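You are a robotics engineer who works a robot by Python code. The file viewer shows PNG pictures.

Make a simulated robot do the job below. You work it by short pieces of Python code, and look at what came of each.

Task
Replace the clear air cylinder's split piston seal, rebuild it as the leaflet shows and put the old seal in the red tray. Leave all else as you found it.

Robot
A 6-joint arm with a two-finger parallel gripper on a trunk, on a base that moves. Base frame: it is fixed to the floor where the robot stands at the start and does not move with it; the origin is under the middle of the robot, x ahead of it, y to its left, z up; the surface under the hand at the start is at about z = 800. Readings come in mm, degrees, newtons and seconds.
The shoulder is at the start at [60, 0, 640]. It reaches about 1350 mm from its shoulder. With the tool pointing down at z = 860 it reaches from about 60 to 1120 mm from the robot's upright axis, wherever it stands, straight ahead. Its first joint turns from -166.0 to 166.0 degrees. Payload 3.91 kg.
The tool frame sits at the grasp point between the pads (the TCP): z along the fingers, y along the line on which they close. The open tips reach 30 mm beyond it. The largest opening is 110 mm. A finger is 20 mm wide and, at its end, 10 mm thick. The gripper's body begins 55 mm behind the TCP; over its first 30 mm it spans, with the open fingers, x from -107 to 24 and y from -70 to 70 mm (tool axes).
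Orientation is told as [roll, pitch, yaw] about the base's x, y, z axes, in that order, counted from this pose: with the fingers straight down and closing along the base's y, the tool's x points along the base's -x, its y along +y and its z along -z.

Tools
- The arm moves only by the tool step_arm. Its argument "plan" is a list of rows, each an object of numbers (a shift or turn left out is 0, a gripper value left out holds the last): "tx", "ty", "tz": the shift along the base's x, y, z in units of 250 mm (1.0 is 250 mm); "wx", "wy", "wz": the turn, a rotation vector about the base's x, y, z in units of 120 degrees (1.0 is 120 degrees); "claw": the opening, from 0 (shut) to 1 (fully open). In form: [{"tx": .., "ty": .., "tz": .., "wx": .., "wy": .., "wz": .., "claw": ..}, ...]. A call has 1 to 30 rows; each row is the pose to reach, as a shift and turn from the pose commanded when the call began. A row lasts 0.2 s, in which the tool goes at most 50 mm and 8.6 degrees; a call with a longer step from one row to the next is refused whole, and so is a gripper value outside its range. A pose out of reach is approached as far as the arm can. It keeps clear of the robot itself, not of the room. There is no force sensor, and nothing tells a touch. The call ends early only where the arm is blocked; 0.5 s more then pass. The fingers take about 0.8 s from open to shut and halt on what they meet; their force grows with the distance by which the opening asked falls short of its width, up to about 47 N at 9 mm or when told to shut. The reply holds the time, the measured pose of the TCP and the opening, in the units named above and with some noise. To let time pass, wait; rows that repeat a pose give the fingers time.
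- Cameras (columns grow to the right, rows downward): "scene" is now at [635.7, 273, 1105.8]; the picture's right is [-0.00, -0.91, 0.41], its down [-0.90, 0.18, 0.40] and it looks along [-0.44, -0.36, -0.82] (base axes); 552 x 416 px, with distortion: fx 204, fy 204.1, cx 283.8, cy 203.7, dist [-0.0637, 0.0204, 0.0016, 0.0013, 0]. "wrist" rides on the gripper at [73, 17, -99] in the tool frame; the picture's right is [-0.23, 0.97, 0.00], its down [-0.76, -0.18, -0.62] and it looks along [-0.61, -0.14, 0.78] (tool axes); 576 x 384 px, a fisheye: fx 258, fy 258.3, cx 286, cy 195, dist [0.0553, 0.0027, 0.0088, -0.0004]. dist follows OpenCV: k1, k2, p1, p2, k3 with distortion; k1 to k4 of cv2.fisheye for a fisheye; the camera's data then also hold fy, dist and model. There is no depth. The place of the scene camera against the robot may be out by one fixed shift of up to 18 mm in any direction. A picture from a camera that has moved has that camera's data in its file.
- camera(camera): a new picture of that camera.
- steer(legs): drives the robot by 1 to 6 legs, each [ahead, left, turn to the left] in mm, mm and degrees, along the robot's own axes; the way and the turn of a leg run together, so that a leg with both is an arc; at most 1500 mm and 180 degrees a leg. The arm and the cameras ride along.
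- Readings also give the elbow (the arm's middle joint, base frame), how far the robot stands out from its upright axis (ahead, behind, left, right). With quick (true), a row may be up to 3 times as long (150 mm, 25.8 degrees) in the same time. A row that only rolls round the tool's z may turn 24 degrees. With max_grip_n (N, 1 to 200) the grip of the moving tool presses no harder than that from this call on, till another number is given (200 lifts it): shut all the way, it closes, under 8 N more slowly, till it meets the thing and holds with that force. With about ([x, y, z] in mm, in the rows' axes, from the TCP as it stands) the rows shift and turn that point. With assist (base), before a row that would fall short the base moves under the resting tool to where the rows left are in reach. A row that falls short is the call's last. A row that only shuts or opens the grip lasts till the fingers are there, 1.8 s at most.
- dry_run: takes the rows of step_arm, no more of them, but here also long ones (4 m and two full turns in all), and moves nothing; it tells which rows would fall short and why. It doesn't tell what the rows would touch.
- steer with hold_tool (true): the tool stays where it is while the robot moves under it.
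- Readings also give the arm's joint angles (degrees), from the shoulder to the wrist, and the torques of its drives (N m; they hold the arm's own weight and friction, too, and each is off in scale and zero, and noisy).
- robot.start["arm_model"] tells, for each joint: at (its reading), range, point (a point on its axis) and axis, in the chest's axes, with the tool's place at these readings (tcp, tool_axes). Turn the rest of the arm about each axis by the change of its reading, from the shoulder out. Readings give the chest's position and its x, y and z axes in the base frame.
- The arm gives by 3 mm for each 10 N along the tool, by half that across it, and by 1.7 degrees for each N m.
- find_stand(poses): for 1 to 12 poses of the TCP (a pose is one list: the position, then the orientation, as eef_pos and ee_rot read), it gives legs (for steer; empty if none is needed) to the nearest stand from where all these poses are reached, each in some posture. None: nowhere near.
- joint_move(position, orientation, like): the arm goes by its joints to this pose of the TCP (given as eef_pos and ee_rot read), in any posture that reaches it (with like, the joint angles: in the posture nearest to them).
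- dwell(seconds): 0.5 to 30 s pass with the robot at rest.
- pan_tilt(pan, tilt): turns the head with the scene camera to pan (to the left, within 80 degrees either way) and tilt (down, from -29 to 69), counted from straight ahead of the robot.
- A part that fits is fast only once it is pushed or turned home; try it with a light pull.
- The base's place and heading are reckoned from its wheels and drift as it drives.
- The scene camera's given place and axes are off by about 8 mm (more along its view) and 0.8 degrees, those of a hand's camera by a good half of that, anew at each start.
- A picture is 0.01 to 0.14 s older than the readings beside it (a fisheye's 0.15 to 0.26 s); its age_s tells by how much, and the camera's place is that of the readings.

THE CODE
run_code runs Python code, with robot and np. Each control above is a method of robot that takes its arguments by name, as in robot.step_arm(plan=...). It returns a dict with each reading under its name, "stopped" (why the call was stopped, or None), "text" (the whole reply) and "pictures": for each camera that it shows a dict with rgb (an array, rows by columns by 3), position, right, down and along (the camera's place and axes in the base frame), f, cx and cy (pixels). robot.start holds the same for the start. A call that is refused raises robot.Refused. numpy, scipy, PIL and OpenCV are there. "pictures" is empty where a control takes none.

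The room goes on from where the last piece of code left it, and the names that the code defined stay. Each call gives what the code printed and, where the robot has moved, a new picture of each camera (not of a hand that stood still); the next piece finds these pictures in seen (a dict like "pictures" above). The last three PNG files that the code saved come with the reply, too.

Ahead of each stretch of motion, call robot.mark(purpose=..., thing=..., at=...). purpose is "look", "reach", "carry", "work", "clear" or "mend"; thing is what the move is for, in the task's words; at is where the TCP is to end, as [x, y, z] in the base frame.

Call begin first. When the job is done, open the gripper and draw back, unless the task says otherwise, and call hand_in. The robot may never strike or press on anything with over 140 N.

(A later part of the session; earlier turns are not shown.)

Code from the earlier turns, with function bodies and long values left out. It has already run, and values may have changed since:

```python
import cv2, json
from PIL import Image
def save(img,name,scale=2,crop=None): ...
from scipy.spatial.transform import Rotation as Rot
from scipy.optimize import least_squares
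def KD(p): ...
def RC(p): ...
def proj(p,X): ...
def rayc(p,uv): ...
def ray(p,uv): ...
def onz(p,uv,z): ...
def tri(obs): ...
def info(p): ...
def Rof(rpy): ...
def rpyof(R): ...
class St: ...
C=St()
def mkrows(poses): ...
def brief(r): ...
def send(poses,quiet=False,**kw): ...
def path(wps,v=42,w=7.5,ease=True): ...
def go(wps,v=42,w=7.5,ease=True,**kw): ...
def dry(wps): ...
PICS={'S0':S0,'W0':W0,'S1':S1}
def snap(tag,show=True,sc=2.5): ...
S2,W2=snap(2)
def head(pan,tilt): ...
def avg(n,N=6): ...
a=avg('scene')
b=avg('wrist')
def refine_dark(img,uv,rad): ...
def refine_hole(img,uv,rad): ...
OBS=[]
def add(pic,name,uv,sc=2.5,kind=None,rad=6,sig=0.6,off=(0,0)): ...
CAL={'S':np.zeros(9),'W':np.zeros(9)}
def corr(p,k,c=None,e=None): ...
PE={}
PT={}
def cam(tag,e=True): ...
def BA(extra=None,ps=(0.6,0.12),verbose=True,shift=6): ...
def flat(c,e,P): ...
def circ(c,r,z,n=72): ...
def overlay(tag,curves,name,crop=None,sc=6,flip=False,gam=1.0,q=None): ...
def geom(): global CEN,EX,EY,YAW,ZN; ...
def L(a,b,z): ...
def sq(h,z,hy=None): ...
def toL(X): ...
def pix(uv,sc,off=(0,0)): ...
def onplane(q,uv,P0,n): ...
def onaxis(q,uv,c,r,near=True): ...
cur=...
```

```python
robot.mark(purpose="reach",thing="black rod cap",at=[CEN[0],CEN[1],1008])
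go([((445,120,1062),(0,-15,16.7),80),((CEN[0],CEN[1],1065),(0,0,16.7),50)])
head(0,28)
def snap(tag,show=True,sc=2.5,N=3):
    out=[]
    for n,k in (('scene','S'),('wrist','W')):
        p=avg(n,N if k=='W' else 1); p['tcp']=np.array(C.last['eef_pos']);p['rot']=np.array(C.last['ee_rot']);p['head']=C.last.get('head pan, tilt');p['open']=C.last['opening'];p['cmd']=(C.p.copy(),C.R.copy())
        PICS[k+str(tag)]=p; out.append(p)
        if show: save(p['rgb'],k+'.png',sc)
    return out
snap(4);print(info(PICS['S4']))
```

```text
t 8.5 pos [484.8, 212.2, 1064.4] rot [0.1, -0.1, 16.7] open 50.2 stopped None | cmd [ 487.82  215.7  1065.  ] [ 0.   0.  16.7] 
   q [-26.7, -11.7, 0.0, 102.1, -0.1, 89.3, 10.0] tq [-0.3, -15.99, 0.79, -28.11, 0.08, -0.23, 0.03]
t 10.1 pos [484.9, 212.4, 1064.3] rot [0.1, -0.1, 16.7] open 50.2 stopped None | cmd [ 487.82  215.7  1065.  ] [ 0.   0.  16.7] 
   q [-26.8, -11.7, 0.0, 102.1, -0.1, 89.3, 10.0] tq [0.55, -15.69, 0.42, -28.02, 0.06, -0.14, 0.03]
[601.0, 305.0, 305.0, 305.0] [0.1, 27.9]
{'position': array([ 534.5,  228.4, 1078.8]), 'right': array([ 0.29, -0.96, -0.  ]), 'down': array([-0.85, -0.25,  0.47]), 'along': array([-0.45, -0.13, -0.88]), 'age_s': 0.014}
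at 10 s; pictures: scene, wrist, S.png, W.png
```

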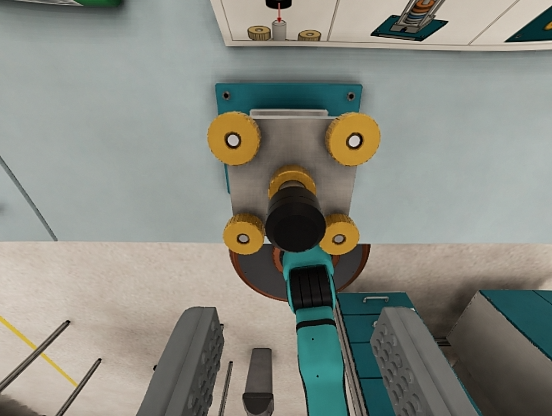

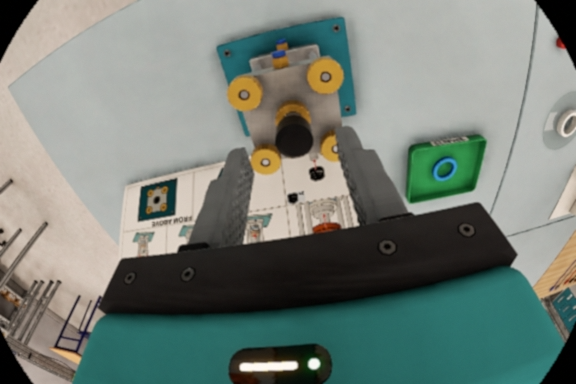

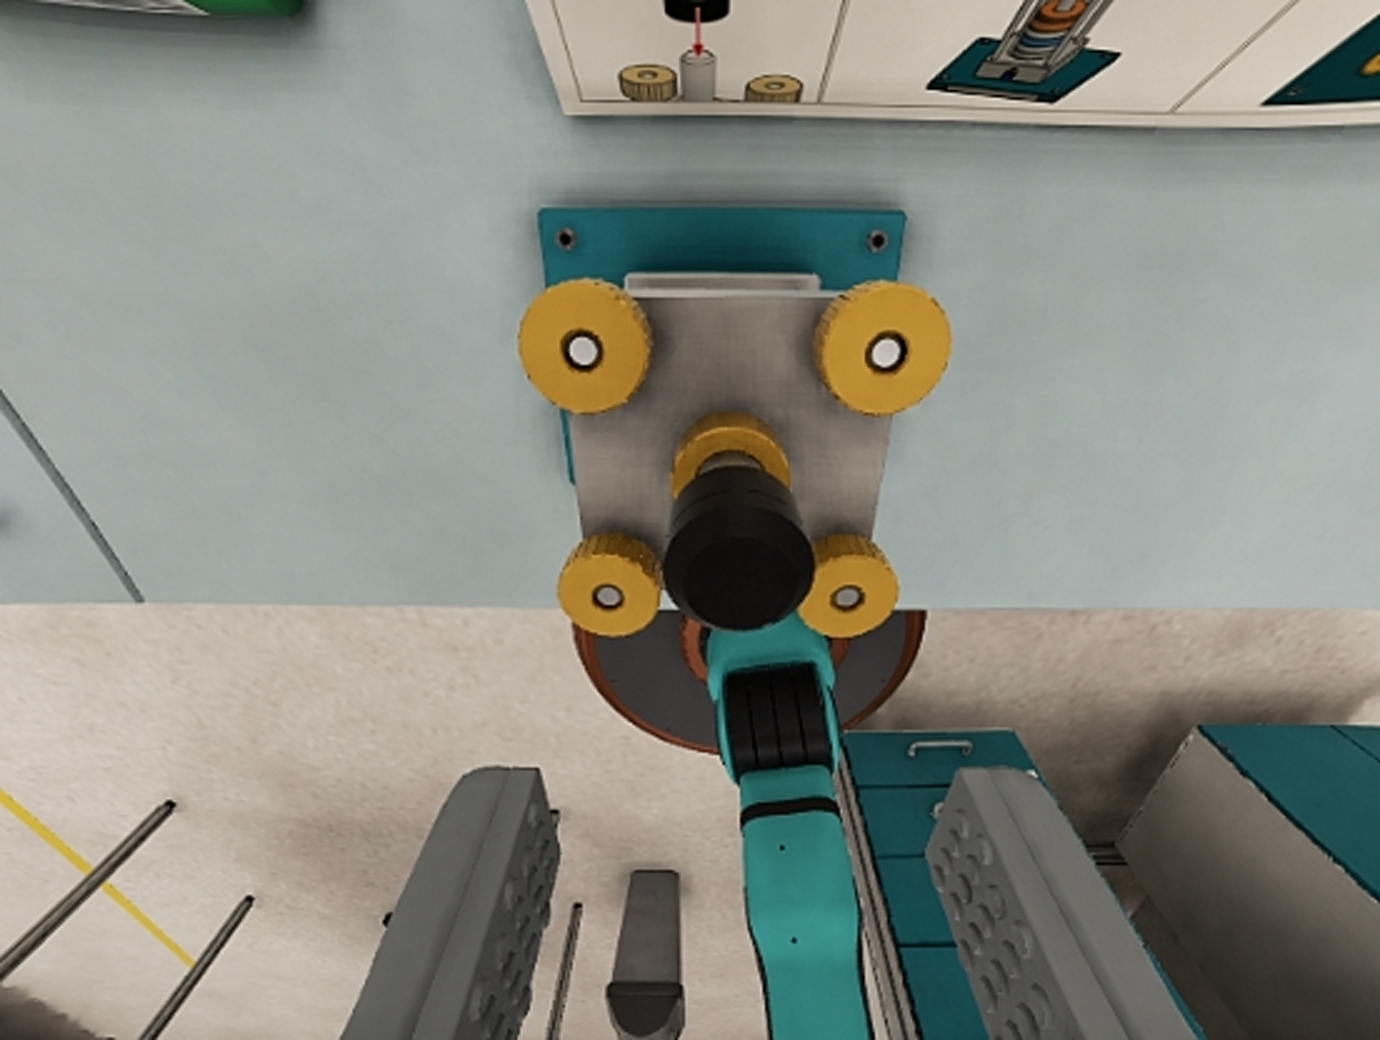

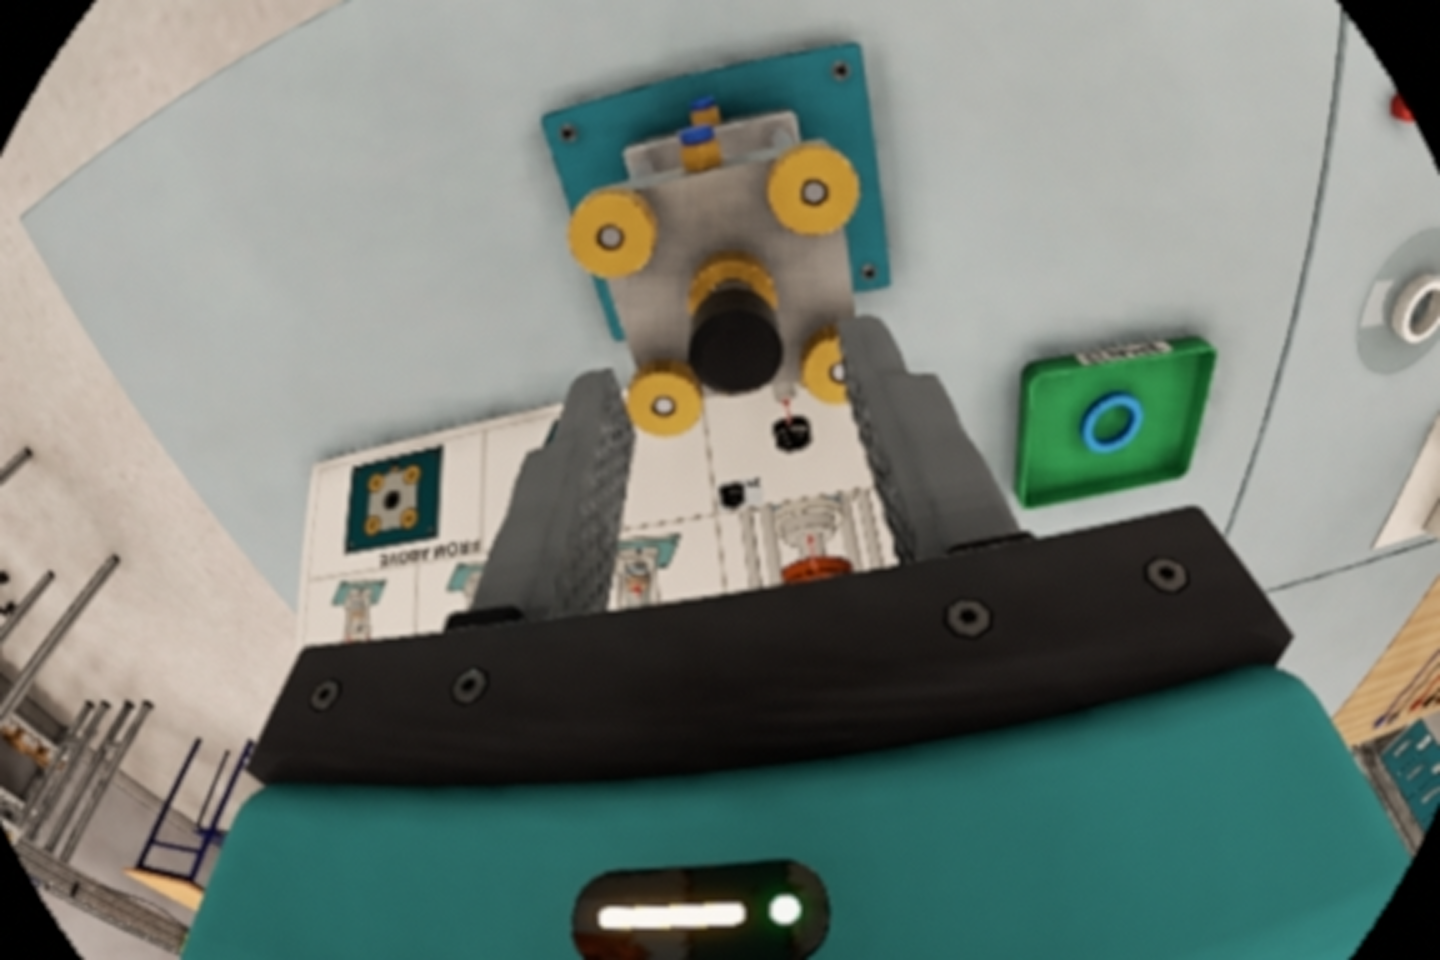

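```python
add('S4','nBL',(582,350),kind='n',rad=13);add('S4','nBR',(886,352),kind='n',rad=13);add('S4','nFL',(609,595),kind='n',rad=10);add('S4','nFR',(847,596),kind='n',rad=10)
add('S4','sBL',(566,239),kind='s',rad=6.5);add('S4','sBR',(877,241),kind='s',rad=6.5);add('S4','leafBL',(565,115),sig=1);add('S4','edge',(141,601),sig=1)
add('W4','nFR',(610,237),kind='n',rad=9);add('W4','nFL',(814,192),kind='n',rad=9);add('W4','nBR',(664,405),kind='n',rad=8)
add('W4','sFR',(568,133),kind='s',rad=6);add('W4','sFL',(841,70),kind='s',rad=6);add('W4','sBL',(869,271),kind='s',rad=5);add('W4','seal',(1112,422));add('W4','leafBR',(312,465),sig=1)
OBS[:]=[o for o in OBS if (o[0],o[1]) not in [('W3','nFL'),('S0','leafBR'),('W0','leafBR')]]
BA(flat);geom()
def Tw(tag,X):
    p=PICS[tag];return p['tcp']+np.atleast_2d(X)@Rof(p['rot']).T
def fingers(tag,o=None,xw=10):
    o=(o or PICS[tag]['open'])/2;cs=[]
    for s_ in(1,-1):
        P=np.array([[xw,o,-50],[xw,o,30],[-xw,o,30],[-xw,o,-50]])*[1,s_,1]
        cs.append(Tw(tag,np.concatenate([np.linspace(a,b,12) for a,b in zip(P,P[1:])])))
        P=np.array([[xw,o,30],[xw,o+10,30],[-xw,o+10,30],[-xw,o,30]])*[1,s_,1]
        cs.append(Tw(tag,P))
    return cs
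overlay('S4',[c for c in fingers('S4')],'a.png',(130,270,480,416),4,q=cam('S4',False))
overlay('W4',fingers('W4'),'b.png',(170,100,430,260),6,q=cam('W4',False))
```

```text
cost 20.65647432133251 n 86
S [ 0.56 -1.13  1.97  0.09  0.2  -0.28  7.67 12.07 -1.94] sd [1.1  0.77 0.65 0.14 0.14 0.11 2.08 2.83 2.04]
W [-1.    0.92 -3.02 -0.13  0.23 -0.12] sd [2.74 2.13 2.19 0.18 0.17 0.13]
T [831.93 748.77 800.71] sd [2.89 5.25 2.96]
edge [214.15 566.84 795.81] sd [4.32 4.27 3.26]
foot [760.02 371.6  800.91] sd [2.4  3.   3.04]
leafBL [575.5  316.28 802.13] sd [2.15 2.89 2.6 ]
leafBR [696.73 -88.99 801.06] sd [2.92 3.2  2.84]
nBL [515.09 260.69 961.77] sd [2.06 2.75 2.  ]
nBR [533.94 197.09 961.5 ] sd [2.03 2.72 1.98]
nFL [451.57 241.76 961.57] sd [2.13 2.76 2.  ]
nFR [470.53 178.19 961.54] sd [2.1  2.71 1.99]
sBL [526.95 304.89 811.66] sd [2.12 2.84 2.01]
sBR [568.27 166.86 812.01] sd [2.08 2.75 2.  ]
sFL [416.98 272.11 811.99] sd [2.24 2.83 2.01]
sFR [458.49 134.04 811.75] sd [2.19 2.73 1.98]
seal [614.31 512.64 808.12] sd [2.21 3.27 2.75]
S0 [ 0.21 -0.1   0.14 -0.02  0.02 -0.03] nBL:0.1 nBR:0.1 nFR:0.1 sBL:0.1 sBR:0.1 sFL:0.2 leafBL:0.5 edge:0.4
S1 [-0.13  0.13 -0.31  0.13 -0.06  0.13] sBL:0.5 sFL:0.8 leafBL:0.4 foot:0.3 T:0.6 seal:0.4 edge:0.8
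S2 [-0.04 -0.13  0.25  0.01  0.06 -0.03] nBR:0.1 nFR:0.0 nFL:0.1 sBR:0.1 sFR:0.2 sFL:0.2 T:0.1 edge:0.1
S3 [ 0.07  0.05 -0.15 -0.   -0.05 -0.04] nBL:0.3 nBR:0.2 sBR:0.1 leafBR:0.2 T:0.7 seal:0.4
S4 [-0.04  0.13  0.04 -0.07 -0.04 -0.03] nBL:0.2 nBR:0.1 nFL:0.0 nFR:0.0 sBL:0.1 sBR:0.0 leafBL:0.5 edge:0.5
W0 [ 0.21 -0.4  -0.1  -0.1  -0.04  0.01] nBL:0.1 nBR:0.1 nFR:0.1 sBL:0.1 sBR:0.2 leafBL:1.0 foot:0.7 T:0.6 seal:0.3
W3 [-0.05  0.09 -0.09  0.01  0.09  0.01] sFR:0.3 sFL:0.2 sBR:0.9 leafBR:0.6
W4 [-0.23  0.21  0.21  0.08 -0.02  0.01] nFR:0.1 nFL:0.1 nBR:0.0 sFR:0.1 sFL:0.2 sBL:0.5 seal:0.3 leafBR:0.7
[492.79 219.43] 961.5966809137709 16.579003498275704 66.22121121291447 66.33851810147655
at 10 s; pictures: a.png, b.png
```

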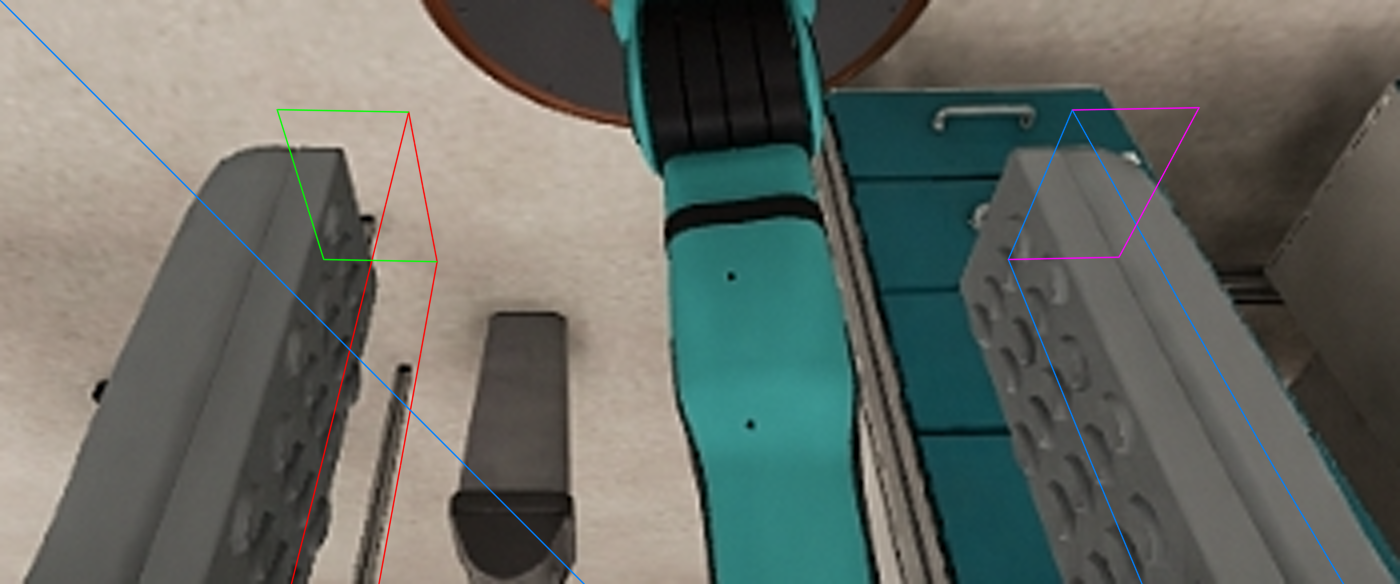

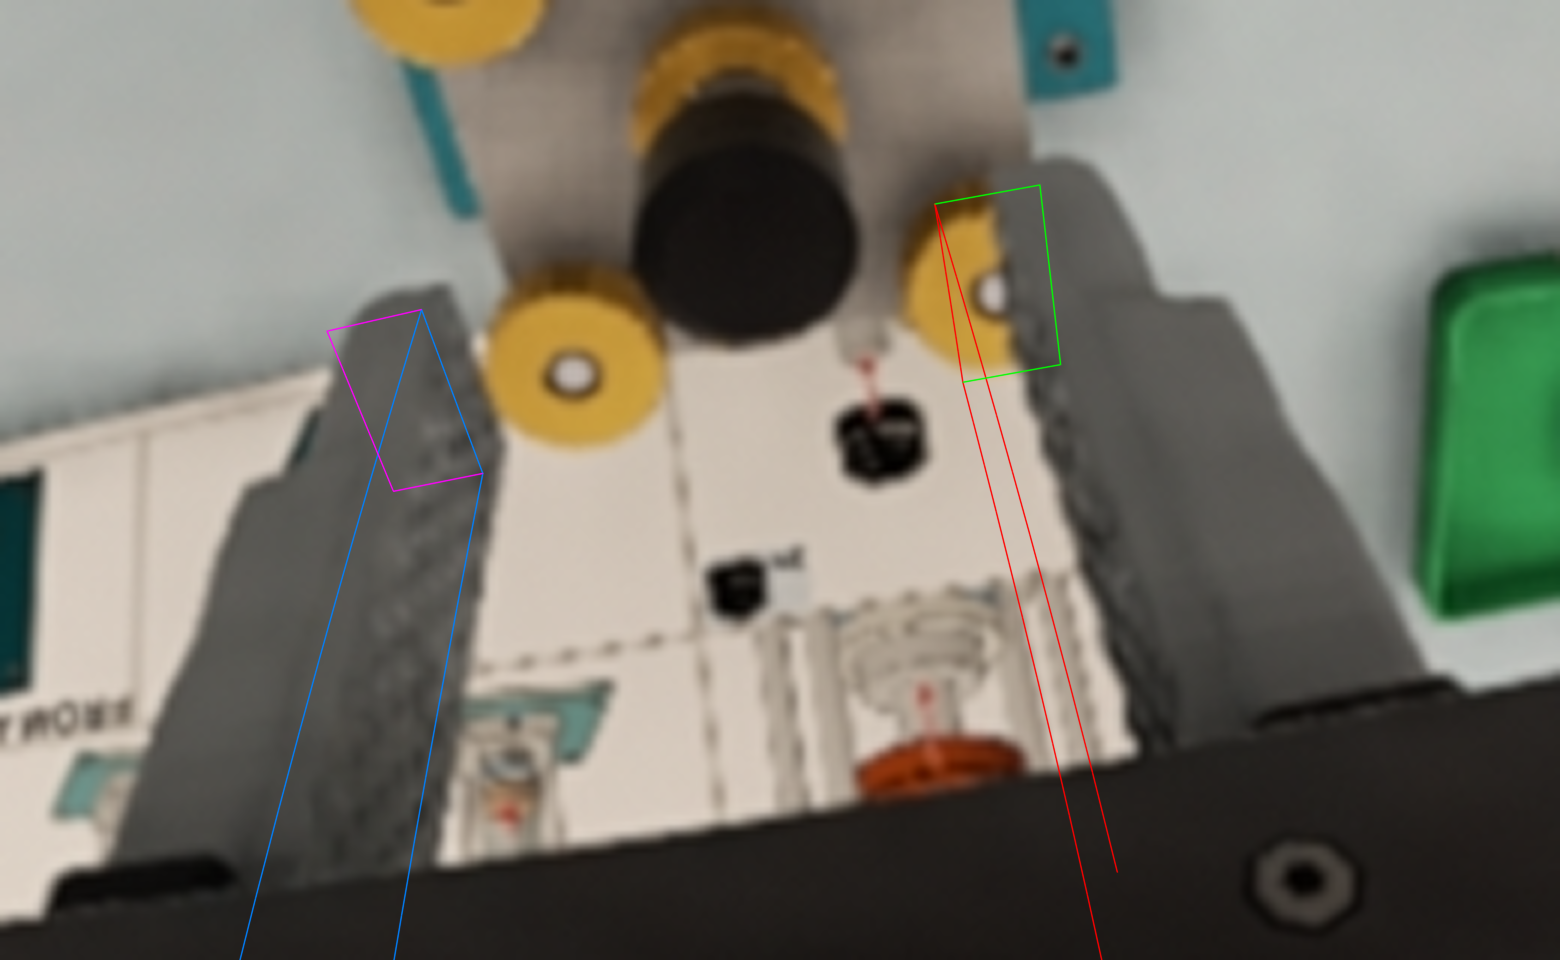

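```python
TOBS=[]
def addt(pic,sx,sy,uv,sc,off=(0,0),sig=.6): TOBS.append((pic,sx,sy,pix(uv,sc,off),sig))
for sx,sy,uv in[(-1,1,(343,150)),(1,1,(376,283)),(-1,-1,(1014,152)),(1,-1,(961,290))]: addt('S4',sx,sy,uv,4,(130,270),.7)
for sx,sy,uv in[(1,-1,(444,286)),(-1,-1,(505,445)),(1,1,(992,175))]: addt('W4',sx,sy,uv,6,(170,100))
for sx,sy,uv in[(1,-1,(493,398)),(-1,-1,(524,456)),(1,1,(972,297)),(-1,1,(970,372))]: addt('W0',sx,sy,uv,2.5,sig=.8)
PICS['W0']['open']=109.9
FT=np.array([10.,0,30])
def fing(c,e,P):
    r=[]
    for pic,sx,sy,uv,sig in TOBS:
        q=corr(PICS[pic],pic[0],c[pic[0]])
        r+=list((proj(q,Tw(pic,[sx*FT[0],sy*(PICS[pic]['open']/2+FT[1]),FT[2]]))[0]-uv)/sig)
    return np.array(r)
ex=lambda c,e,P:np.r_[flat(c,e,P),fing(c,e,P)]
BA(ex,shift=8);geom();print(fing(CAL,PE,PT).reshape(-1,2))
```

```text
cost 67.86912820066202 n 108
S [ 0.85 -1.09  2.96  0.06  0.24 -0.3  11.39  8.57 -2.85] sd [1.11 0.73 0.61 0.14 0.13 0.1  0.96 1.01 0.54]
W [-4.43  3.43  3.18 -0.06  0.28 -0.15] sd [0.47 0.54 0.58 0.18 0.16 0.12]
T [833.67 741.64 800.45] sd [2.28 4.13 2.38]
edge [220.17 560.84 795.65] sd [3.57 3.03 2.75]
foot [762.9  367.32 800.4 ] sd [1.56 1.23 2.49]
leafBL [579.26 312.07 801.74] sd [0.89 0.9  1.88]
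leafBR [700.01 -90.97 800.75] sd [2.16 1.88 2.26]
nBL [519.26 256.77 960.81] sd [0.46 0.4  0.58]
nBR [538.03 193.63 960.44] sd [0.46 0.39 0.54]
nFL [456.25 237.91 960.57] sd [0.52 0.42 0.57]
nFR [475.1  174.87 960.51] sd [0.49 0.4  0.56]
sBL [530.98 300.69 811.43] sd [0.7  0.69 0.91]
sBR [572.16 163.48 811.81] sd [0.71 0.61 0.9 ]
sFL [421.81 268.04 811.89] sd [0.81 0.7  0.91]
sFR [463.22 130.88 811.6 ] sd [0.72 0.58 0.91]
seal [617.77 507.43 807.21] sd [0.99 1.63 2.1 ]
S0 [ 0.29  0.03 -0.14 -0.01 -0.03 -0.02] nBL:0.0 nBR:0.2 nFR:0.0 sBL:0.1 sBR:0.1 sFL:0.2 leafBL:0.5 edge:0.4
S1 [-0.15 -0.33 -0.3   0.02 -0.06  0.16] sBL:0.6 sFL:0.9 leafBL:0.4 foot:0.5 T:0.5 seal:0.3 edge:0.8
S2 [ 0.72  0.05  0.39  0.02  0.05 -0.04] nBR:0.1 nFR:0.2 nFL:0.2 sBR:0.0 sFR:0.2 sFL:0.3 T:0.2 edge:0.1
S3 [-0.15  0.46 -0.23  0.04 -0.03 -0.  ] nBL:0.3 nBR:0.2 sBR:0.2 leafBR:0.2 T:0.6 seal:0.6
S4 [ 0.55  0.31 -0.06 -0.06 -0.08 -0.03] nBL:0.2 nBR:0.1 nFL:0.0 nFR:0.0 sBL:0.1 sBR:0.0 leafBL:0.5 edge:0.5
W0 [-0.14 -0.45  0.27 -0.1  -0.04 -0.02] nBL:0.1 nBR:0.1 nFR:0.0 sBL:0.1 sBR:0.3 leafBL:0.9 foot:1.0 T:0.6 seal:0.2
W3 [-0.35  0.14 -0.46 -0.03  0.23  0.04] sFR:0.1 sFL:0.1 sBR:1.0 leafBR:0.6
W4 [-0.74 -0.2   0.57  0.04 -0.01 -0.01] nFR:0.2 nFL:0.2 nBR:0.1 sFR:0.3 sFL:0.3 sBL:0.6 seal:0.3 leafBR:0.4
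[497.16 215.79] 960.5824844129918 16.61593866251171 65.72188921285681 65.83508477906828
[[ 0.13 -0.58]
 [ 1.8   3.72]
 [-0.17 -1.33]
 [-1.6   1.1 ]
 [ 0.31 -3.67]
 [ 0.49  0.2 ]
 [-3.09 -3.17]
 [ 2.13  0.29]
 [ 2.33  4.33]
 [-1.34  3.35]
 [ 0.15  4.67]]
at 10 s; pictures: none, as the robot has not moved
```

```python
from scipy.sparse import lil_matrix
def BA(extra=None,ps=(0.5,0.1),verbose=True,shift=8,only=None):
    global FT
    names=sorted({o[1] for o in OBS}); names=[n for n in names if sum(o[1]==n for o in OBS)>1]
    pics=sorted({o[0] for o in OBS}); 
    X0=[PT[n] if n in PT else tri([(cam(o[0]),o[2]) for o in OBS if o[1]==n])[0] for n in names]
    x0=np.r_[CAL['S'],CAL['W'][:6],FT,np.ravel([PE.get(k,np.zeros(6)) for k in pics]),np.ravel(X0)]
    by={k:[o for o in OBS if o[0]==k and o[1] in names] for k in pics}
    def un(x): return {'S':x[:9],'W':np.r_[x[9:15],0,0,0],'F':x[15:18]},dict(zip(pics,x[18:18+6*len(pics)].reshape(-1,6))),dict(zip(names,x[18+6*len(pics):].reshape(-1,3)))
    def f(x):
        c,e,P=un(x);res=[]
        for k in pics:
            if not by[k]: continue
            q=corr(PICS[k],k[0],c[k[0]],e[k])
            res.append(((proj(q,[P[o[1]] for o in by[k]])-[o[2] for o in by[k]])/np.array([o[3] for o in by[k]])[:,None]).ravel())
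        for k in pics: res.append(e[k]/np.repeat(ps,3))
        res.append(c['S']/[6,6,10,.8,.8,.8,shift,shift,shift]);res.append(c['W'][:6]/[4,4,5,.5,.5,.5]);res.append((c['F']-[10,0,30])/[2,1,2])
        if extra: res.append(extra(c,e,P))
        return np.concatenate(res)
    sol=least_squares(f,x0,loss='soft_l1',f_scale=2)
    c,e,P=un(sol.x);CAL.update(c);PE.update(e);PT.update(P);FT=c['F']
    sd=np.sqrt(np.diag(np.linalg.pinv(sol.jac.T@sol.jac)));cs,_,Ps=un(sd)
    print('cost',sol.cost,'n',len(sol.fun)-len(x0));print('S',c['S'],'sd',cs['S']);print('W',c['W'][:6],'sd',cs['W'][:6],'F',c['F'],cs['F'])
    for n in names:
        if only is None or n[0] in only: print(n,P[n],'sd',Ps[n])
    if verbose:
        for k in pics: print(k,e[k],' '.join('%s:%.1f'%(o[1],np.linalg.norm(proj(cam(k),P[o[1]])[0]-o[2])) for o in by[k]))
def fing(c,e,P):
    r=[];F=c['F']
    for pic,sx,sy,uv,sig in TOBS:
        q=corr(PICS[pic],pic[0],c[pic[0]])
        r+=list((proj(q,Tw(pic,[sx*F[0],sy*(PICS[pic]['open']/2+F[1]),F[2]]))[0]-uv)/sig)
    return np.array(r)
BA(ex,only='n');geom();print(fing(CAL,PE,PT).reshape(-1,2))
overlay('W4',fingers('W4'),'b.png',(170,100,430,260),6,q=cam('W4',False),gam=.7)
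overlay('W0',fingers('W0'),'c.png',(140,100,460,260),5,q=cam('W0',False),gam=.7)
overlay('S4',fingers('S4')+[circ(CEN,14.3,995),circ(CEN,14.3,977),circ(CEN,10,999)],'a.png',(130,150,480,416),4,q=cam('S4',False),gam=.6)
```

```text
cost 48.568601778093466 n 108
S [ 0.96 -1.15  2.16  0.11  0.21 -0.32 12.13  9.02 -1.57] sd [0.98 0.65 0.55 0.13 0.12 0.09 0.89 0.9  1.41]
W [-4.57  4.28  0.91 -0.15  0.28 -0.13] sd [0.44 0.99 1.19 0.17 0.14 0.11] F [ 9.34  0.87 29.15] [0.18 0.18 1.42]
nBL [519.69 257.11 962.26] sd [0.44 0.36 1.39]
nBR [538.54 193.75 961.93] sd [0.44 0.35 1.37]
nFL [456.46 238.18 962.03] sd [0.47 0.38 1.38]
nFR [475.38 174.91 961.97] sd [0.44 0.36 1.38]
S0 [ 0.09 -0.1  -0.01 -0.02  0.   -0.03] nBL:0.1 nBR:0.1 nFR:0.0 sBL:0.1 sBR:0.2 sFL:0.2 leafBL:0.4 edge:0.5
S1 [-0.17 -0.04 -0.17  0.06 -0.02  0.12] sBL:0.5 sFL:0.8 leafBL:0.4 foot:0.4 T:0.8 seal:0.4 edge:0.9
S2 [ 0.12 -0.05  0.22  0.01  0.06 -0.02] nBR:0.1 nFR:0.1 nFL:0.2 sBR:0.1 sFR:0.2 sFL:0.3 T:0.1 edge:0.2
S3 [-0.01  0.2  -0.14  0.02 -0.04 -0.02] nBL:0.3 nBR:0.2 sBR:0.2 leafBR:0.2 T:0.7 seal:0.6
S4 [-0.06  0.06 -0.07 -0.07 -0.05 -0.03] nBL:0.2 nBR:0.1 nFL:0.1 nFR:0.0 sBL:0.1 sBR:0.1 leafBL:0.6 edge:0.5
W0 [ 0.41 -0.15  0.12 -0.06 -0.08  0.02] nBL:0.0 nBR:0.0 nFR:0.1 sBL:0.2 sBR:0.2 leafBL:0.9 foot:0.8 T:0.7 seal:0.2
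W3 [-0.06  0.04 -0.36 -0.04  0.11  0.  ] sFR:0.2 sFL:0.2 sBR:1.2 leafBR:0.2
W4 [-0.3   0.03  0.42  0.05 -0.01  0.01] nFR:0.1 nFL:0.2 nBR:0.1 sFR:0.2 sFL:0.3 sBL:0.5 seal:0.3 leafBR:0.4
[497.52 215.99] 962.0466042196394 16.624690563259737 65.95805537570396 66.07725215027295
[[-0.44  0.68]
 [ 0.17  0.62]
 [ 0.05  0.06]
 [ 0.29 -1.88]
 [-0.35 -2.09]
 [-1.4  -1.95]
 [-0.73 -2.16]
 [ 2.45  1.2 ]
 [ 1.48  2.69]
 [-0.55  4.21]
 [ 0.86  2.56]]
at 10 s; pictures: b.png, c.png, a.png
```

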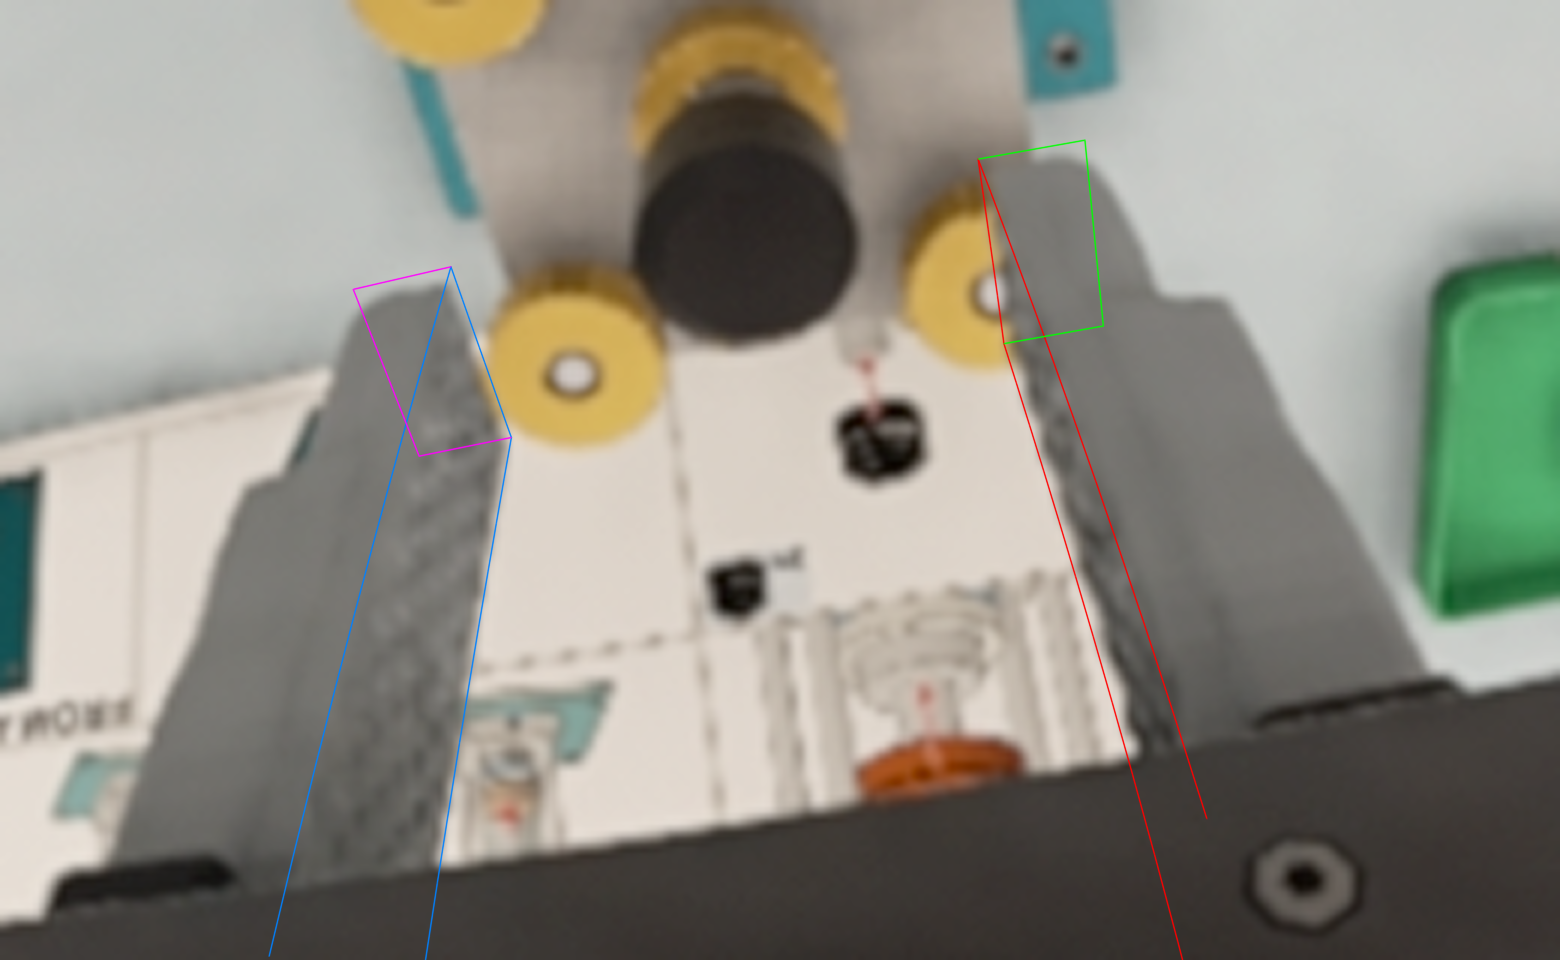

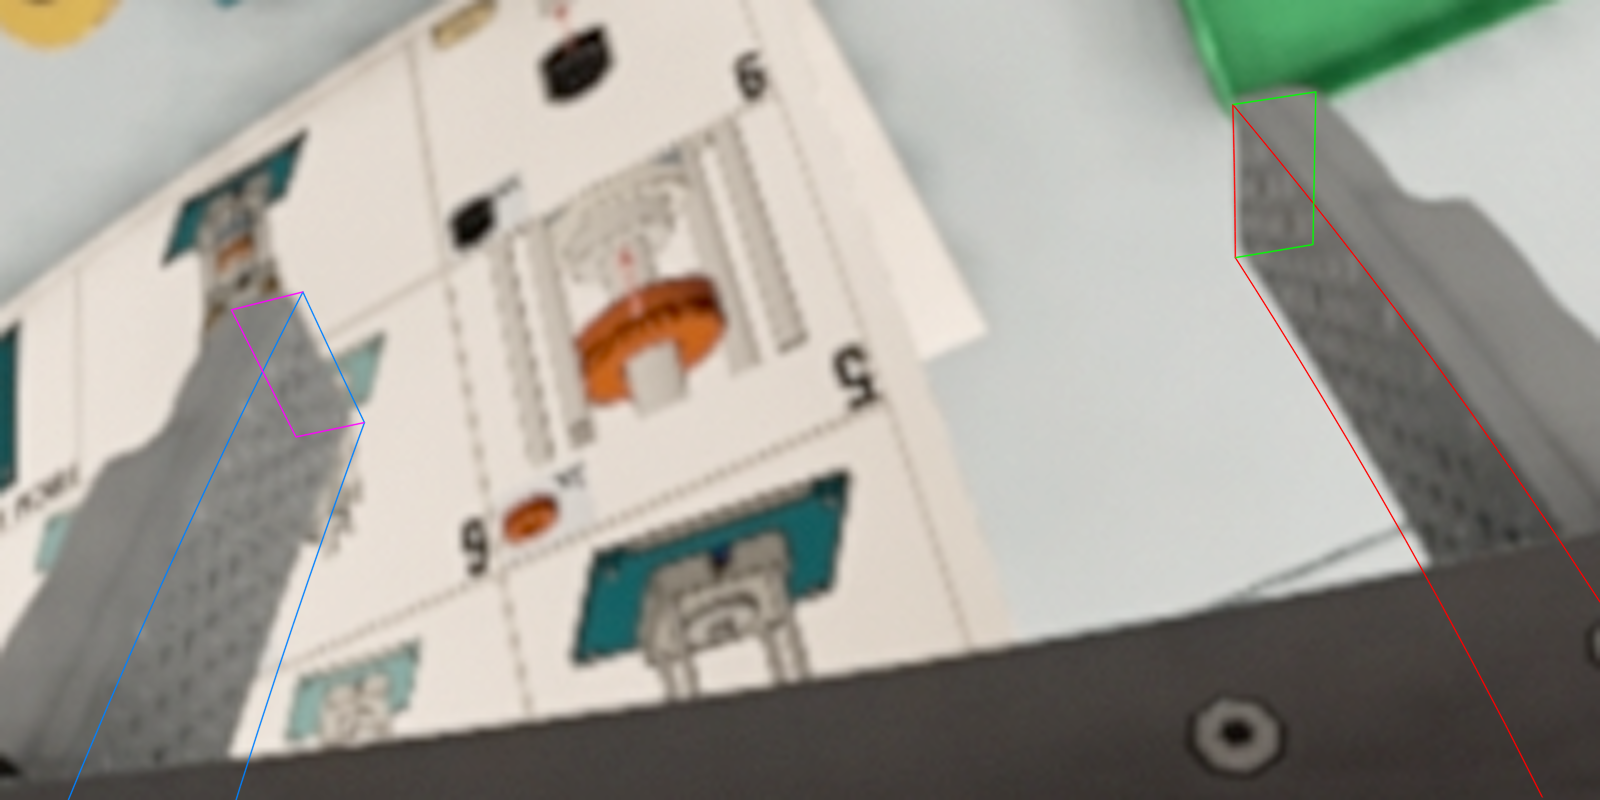

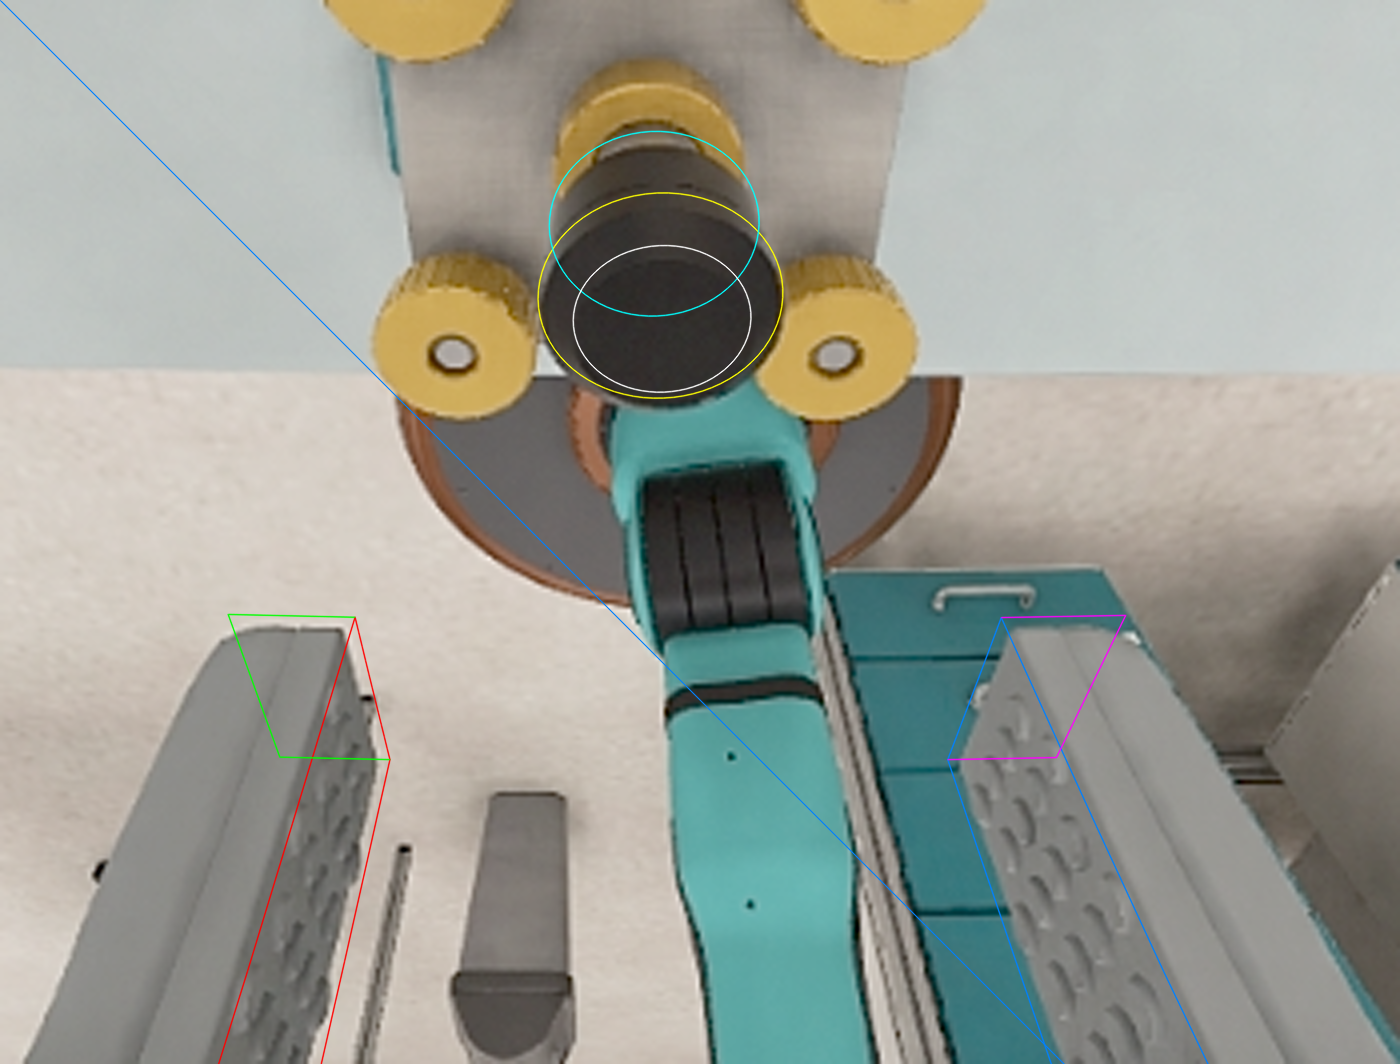

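```python
def rel(tag):
    p=PICS[tag];R=Rof(p['rot']);return (p['position']-p['tcp'])@R, Rot.from_matrix(R.T@RC(p)).as_euler('xyz',degrees=True)
for k in PICS: print(k,*rel(k))
for i in range(4):
    p=robot.camera(camera='wrist');print(p['pictures']['wrist']['position'],p['pictures']['wrist']['along'],[k for k in p])
```

```text
S0 [-55.1  -47.64 -22.37] [-26.06  23.82 -90.11]
W0 [ 75.54  16.9  -98.4 ] [-38.59   0.1  103.05]
S1 [-78.31  69.18 -30.15] [-14.95 -34.92 -90.12]
S2 [-78.61  68.2  -29.23] [-14.84 -34.81 -89.97]
W2 [ 74.05  18.18 -96.78] [-38.7   -0.08 103.17]
S3 [-152.41    4.21  -28.32] [ 22.03  -2.94 -89.88]
W3 [ 74.23  16.73 -98.4 ] [-38.71  -0.14 103.26]
S4 [-52.13   1.1  -14.41] [-27.91   0.08 -90.02]
W4 [ 73.14  18.2  -98.6 ] [-38.5   -0.17 103.14]
[ 409.5  208.6 1162.8] [ 0.62  0.04 -0.78] ['stopped', 'text', 'taken', 'pictures']
[ 409.5  208.6 1162.8] [ 0.62  0.04 -0.78] ['stopped', 'text', 'taken', 'pictures']
[ 409.5  208.6 1162.8] [ 0.62  0.04 -0.78] ['stopped', 'text', 'taken', 'pictures']
[ 409.5  208.6 1162.8] [ 0.62  0.04 -0.78] ['stopped', 'text', 'taken', 'pictures']
at 10 s; pictures: none, as the robot has not moved
```

```python
for k,h in(('S0',(-24,26)),('S1',(35,15)),('S2',(35,15)),('S3',(3,-22)),('S4',(0,28))): PICS[k]['head']=h
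def hkey(tag): return 'W' if tag[0]=='W' else 'S%d,%d'%tuple(np.round(PICS[tag]['head']))
def skey(tag): return {'1':'0'}.get(tag[1:],tag[1:])
HN={};HE={};TE={}
def hnom(tag):
    k=hkey(tag)
    if k not in HN:
        q=corr(PICS[tag],tag[0]);p=PICS[tag];R=Rof(p['rot']);HN[k]=((q['position']-p['tcp'])@R,R.T@RC(q));HE[k]=np.zeros(6)
    return HN[k]
def rv(v): return Rot.from_rotvec(np.radians(v)).as_matrix()
def tool(tag,e=None):
    p=PICS[tag];e=TE.get(skey(tag),np.zeros(6)) if e is None else e
    return p['tcp']+e[:3],rv(e[3:])@Rof(p['rot'])
def cam(tag,e=None,h=None):
    t,R=tool(tag,e);hp,hR=hnom(tag);h=HE[hkey(tag)] if h is None else h
    q=dict(PICS[tag]);q['position']=t+R@(hp+h[:3]);q['right'],q['down'],q['along']=(R@hR@rv(h[3:])).T;return q
def Tw(tag,X):
    t,R=tool(tag);return t+np.atleast_2d(X)@R.T
for k in ('W4','S4','S0','S2','S3'): hnom(k)
def BA(ps=(0.7,0.12),verbose=True,only='n',use=None):
    global FT
    O=[o for o in OBS if use is None or use(o[0])]
    names=sorted({o[1] for o in O}); names=[n for n in names if sum(o[1]==n for o in O)>1]
    pics=sorted({o[0] for o in O}); [hnom(k) for k in pics]
    hk=sorted({hkey(k) for k in pics}); sk=sorted({skey(k) for k in pics})
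    X0=[PT[n] if n in PT else tri([(cam(o[0]),o[2]) for o in O if o[1]==n])[0] for n in names]
    x0=np.r_[FT,np.ravel([HE[k] for k in hk]),np.ravel([TE.get(k,np.zeros(6)) for k in sk]),np.ravel(X0)]
    by={k:[o for o in O if o[0]==k and o[1] in names] for k in pics}
    i1=3+6*len(hk);i2=i1+6*len(sk)
    def un(x): return x[:3],dict(zip(hk,x[3:i1].reshape(-1,6))),dict(zip(sk,x[i1:i2].reshape(-1,6))),dict(zip(names,x[i2:].reshape(-1,3)))
    def f(x):
        F,h,e,P=un(x);res=[]
        for k in pics:
            q=cam(k,e[skey(k)],h[hkey(k)])
            if by[k]: res.append(((proj(q,[P[o[1]] for o in by[k]])-[o[2] for o in by[k]])/np.array([o[3] for o in by[k]])[:,None]).ravel())
            tt=[o for o in TOBS if o[0]==k]
            if tt:
                t,R=tool(k,e[skey(k)]);X=np.array([[o[1]*F[0],o[2]*(PICS[k]['open']/2+F[1]),F[2]] for o in tt])@R.T+t
                res.append(((proj(q,X)-[o[3] for o in tt])/np.array([o[4] for o in tt])[:,None]).ravel())
        for k in sk: res.append(e[k]/np.repeat(ps,3))
        for k in hk: res.append(h[k]/[3,3,3,.4,.4,.4])
        res.append((F-[10,0,30])/[2,1,1]); res.append(flat(0,0,P))
        return np.concatenate(res)
    sol=least_squares(f,x0,loss='soft_l1',f_scale=2)
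    FT,h,e,P=un(sol.x);HE.update(h);TE.update(e);PT.update(P)
    sd=np.sqrt(np.diag(np.linalg.pinv(sol.jac.T@sol.jac)));Fs,hs,_,Ps=un(sd)
    print('cost',sol.cost,'n',len(sol.fun)-len(x0),'F',FT,Fs)
    for k in hk: print(k,HN[k][0]+h[k][:3],h[k],'sd',hs[k])
    for n in names:
        if only is None or n[0] in only: print(n,P[n],'sd',Ps[n])
    if verbose:
        for k in pics: print(k,e[skey(k)],' '.join('%s:%.1f'%(o[1],np.linalg.norm(proj(cam(k),P[o[1]])[0]-o[2])) for o in by[k]))
BA(only=None);geom()
```

```text
cost 35.755934583427816 n 108 F [ 9.36  0.71 30.18] [0.15 0.18 0.79]
S-24,26 [-67.24 -40.04 -17.18] [ 0.07  0.43  1.78 -0.16  0.13  0.16] sd [0.9  0.83 1.1  0.21 0.2  0.18]
S0,28 [-66.02   5.43  -8.8 ] [ 0.33  0.15  1.55 -0.19  0.23  0.09] sd [0.49 0.3  0.84 0.18 0.17 0.16]
S3,-22 [-164.64    9.95  -16.89] [ 0.35  1.37  0.39 -0.05  0.04  0.04] sd [0.94 1.06 1.2  0.2  0.19 0.2 ]
S35,15 [-88.99  75.46 -18.68] [ 0.87  1.46 -1.41 -0.39 -0.3  -0.01] sd [0.93 0.89 1.17 0.17 0.18 0.17]
W [ 70.5   12.97 -99.01] [ 0.13  0.1   1.55  0.09 -0.13  0.01] sd [0.53 0.46 0.98 0.17 0.15 0.12]
T [827.99 733.4  803.18] sd [2.76 4.71 2.45]
edge [219.7  560.36 797.23] sd [3.86 3.52 3.05]
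foot [757.31 366.15 803.59] sd [1.74 1.4  2.53]
leafBL [578.25 312.13 804.13] sd [1.04 1.04 1.97]
leafBR [698.06 -89.81 803.08] sd [2.42 2.06 2.33]
nBL [518.98 257.36 961.74] sd [0.59 0.59 0.9 ]
nBR [537.69 194.1  961.42] sd [0.59 0.57 0.88]
nFL [455.81 238.42 961.68] sd [0.64 0.61 0.89]
nFR [474.67 175.28 961.64] sd [0.6  0.6  0.88]
sBL [530.26 300.8  812.38] sd [0.84 0.87 1.14]
sBR [571.39 163.76 812.72] sd [0.84 0.74 1.14]
sFL [421.24 268.47 812.57] sd [0.92 0.89 1.14]
sFR [462.4  131.17 812.49] sd [0.83 0.71 1.14]
seal [616.   504.15 810.92] sd [1.24 1.93 2.17]
S0 [-0.81 -0.29  0.28  0.03  0.05  0.09] nBL:0.0 nBR:0.1 nFR:0.1 sBL:0.1 sBR:0.1 sFL:0.1 leafBL:0.4 edge:0.1
S1 [-0.81 -0.29  0.28  0.03  0.05  0.09] sBL:0.3 sFL:0.2 leafBL:0.6 foot:0.1 T:1.3 seal:1.3 edge:1.6
S2 [ 1.51 -0.37 -0.5  -0.1  -0.07 -0.3 ] nBR:0.1 nFR:0.1 nFL:0.2 sBR:0.2 sFR:0.2 sFL:0.3 T:0.2 edge:0.4
S3 [-0.11 -0.03 -0.41 -0.04  0.08 -0.01] nBL:0.2 nBR:0.2 sBR:0.0 leafBR:0.4 T:0.3 seal:0.1
S4 [-0.22  0.75  0.65  0.04  0.02 -0.02] nBL:0.2 nBR:0.2 nFL:0.2 nFR:0.1 sBL:0.2 sBR:0.1 leafBL:0.3 edge:0.5
W0 [-0.81 -0.29  0.28  0.03  0.05  0.09] nBL:0.2 nBR:0.2 nFR:0.0 sBL:0.2 sBR:0.5 leafBL:0.8 foot:0.4 T:1.5 seal:1.1
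W3 [-0.11 -0.03 -0.41 -0.04  0.08 -0.01] sFR:0.1 sFL:0.2 sBR:0.8 leafBR:0.8
W4 [-0.22  0.75  0.65  0.04  0.02 -0.02] nFR:0.1 nFL:0.3 nBR:0.4 sFR:0.2 sFL:0.4 sBL:0.5 seal:0.3 leafBR:0.6
[496.79 216.29] 961.6183391691618 16.606432509165383 65.85372970220192 65.93416123923248
at 10 s; pictures: none, as the robot has not moved
```

```python
def rebase(rot=False):
    C.p=np.array(C.last['eef_pos'],float)
    if rot: C.R=Rof(C.last['ee_rot'])
def grip(o,**kw):
    return send([(C.p.copy(),C.R,o/110)],**kw)
CEN=np.array([497.0,216.1]);Y0=16.6
rebase()
robot.mark(purpose="reach",thing="black rod cap",at=[*CEN,1010])
go([((*CEN,1040),(0,0,Y0),44),((*CEN,1010),None,None)],v=25)
snap(5,show=False)
overlay('S5',[circ(CEN,14,997),circ(CEN,14,980)],'a.png',sc=2.5,gam=.7)
overlay('W5',[circ(CEN,14,997),circ(CEN,14,980)],'b.png',(170,40,430,260),5,gam=.7)
```

```text
t 11.3 pos [498.2, 217.6, 1011.3] rot [0.0, 0.0, 16.7] open 43.9 stopped None | cmd [ 497.   216.1 1010. ] [ 0.   0.  16.6] 
   q [-26.5, -10.4, 0.0, 106.7, -0.1, 83.6, 9.8] tq [-0.84, -18.48, 0.49, -27.54, -0.19, -0.38, -0.06]
at 11 s; pictures: scene, wrist, a.png, b.png
```

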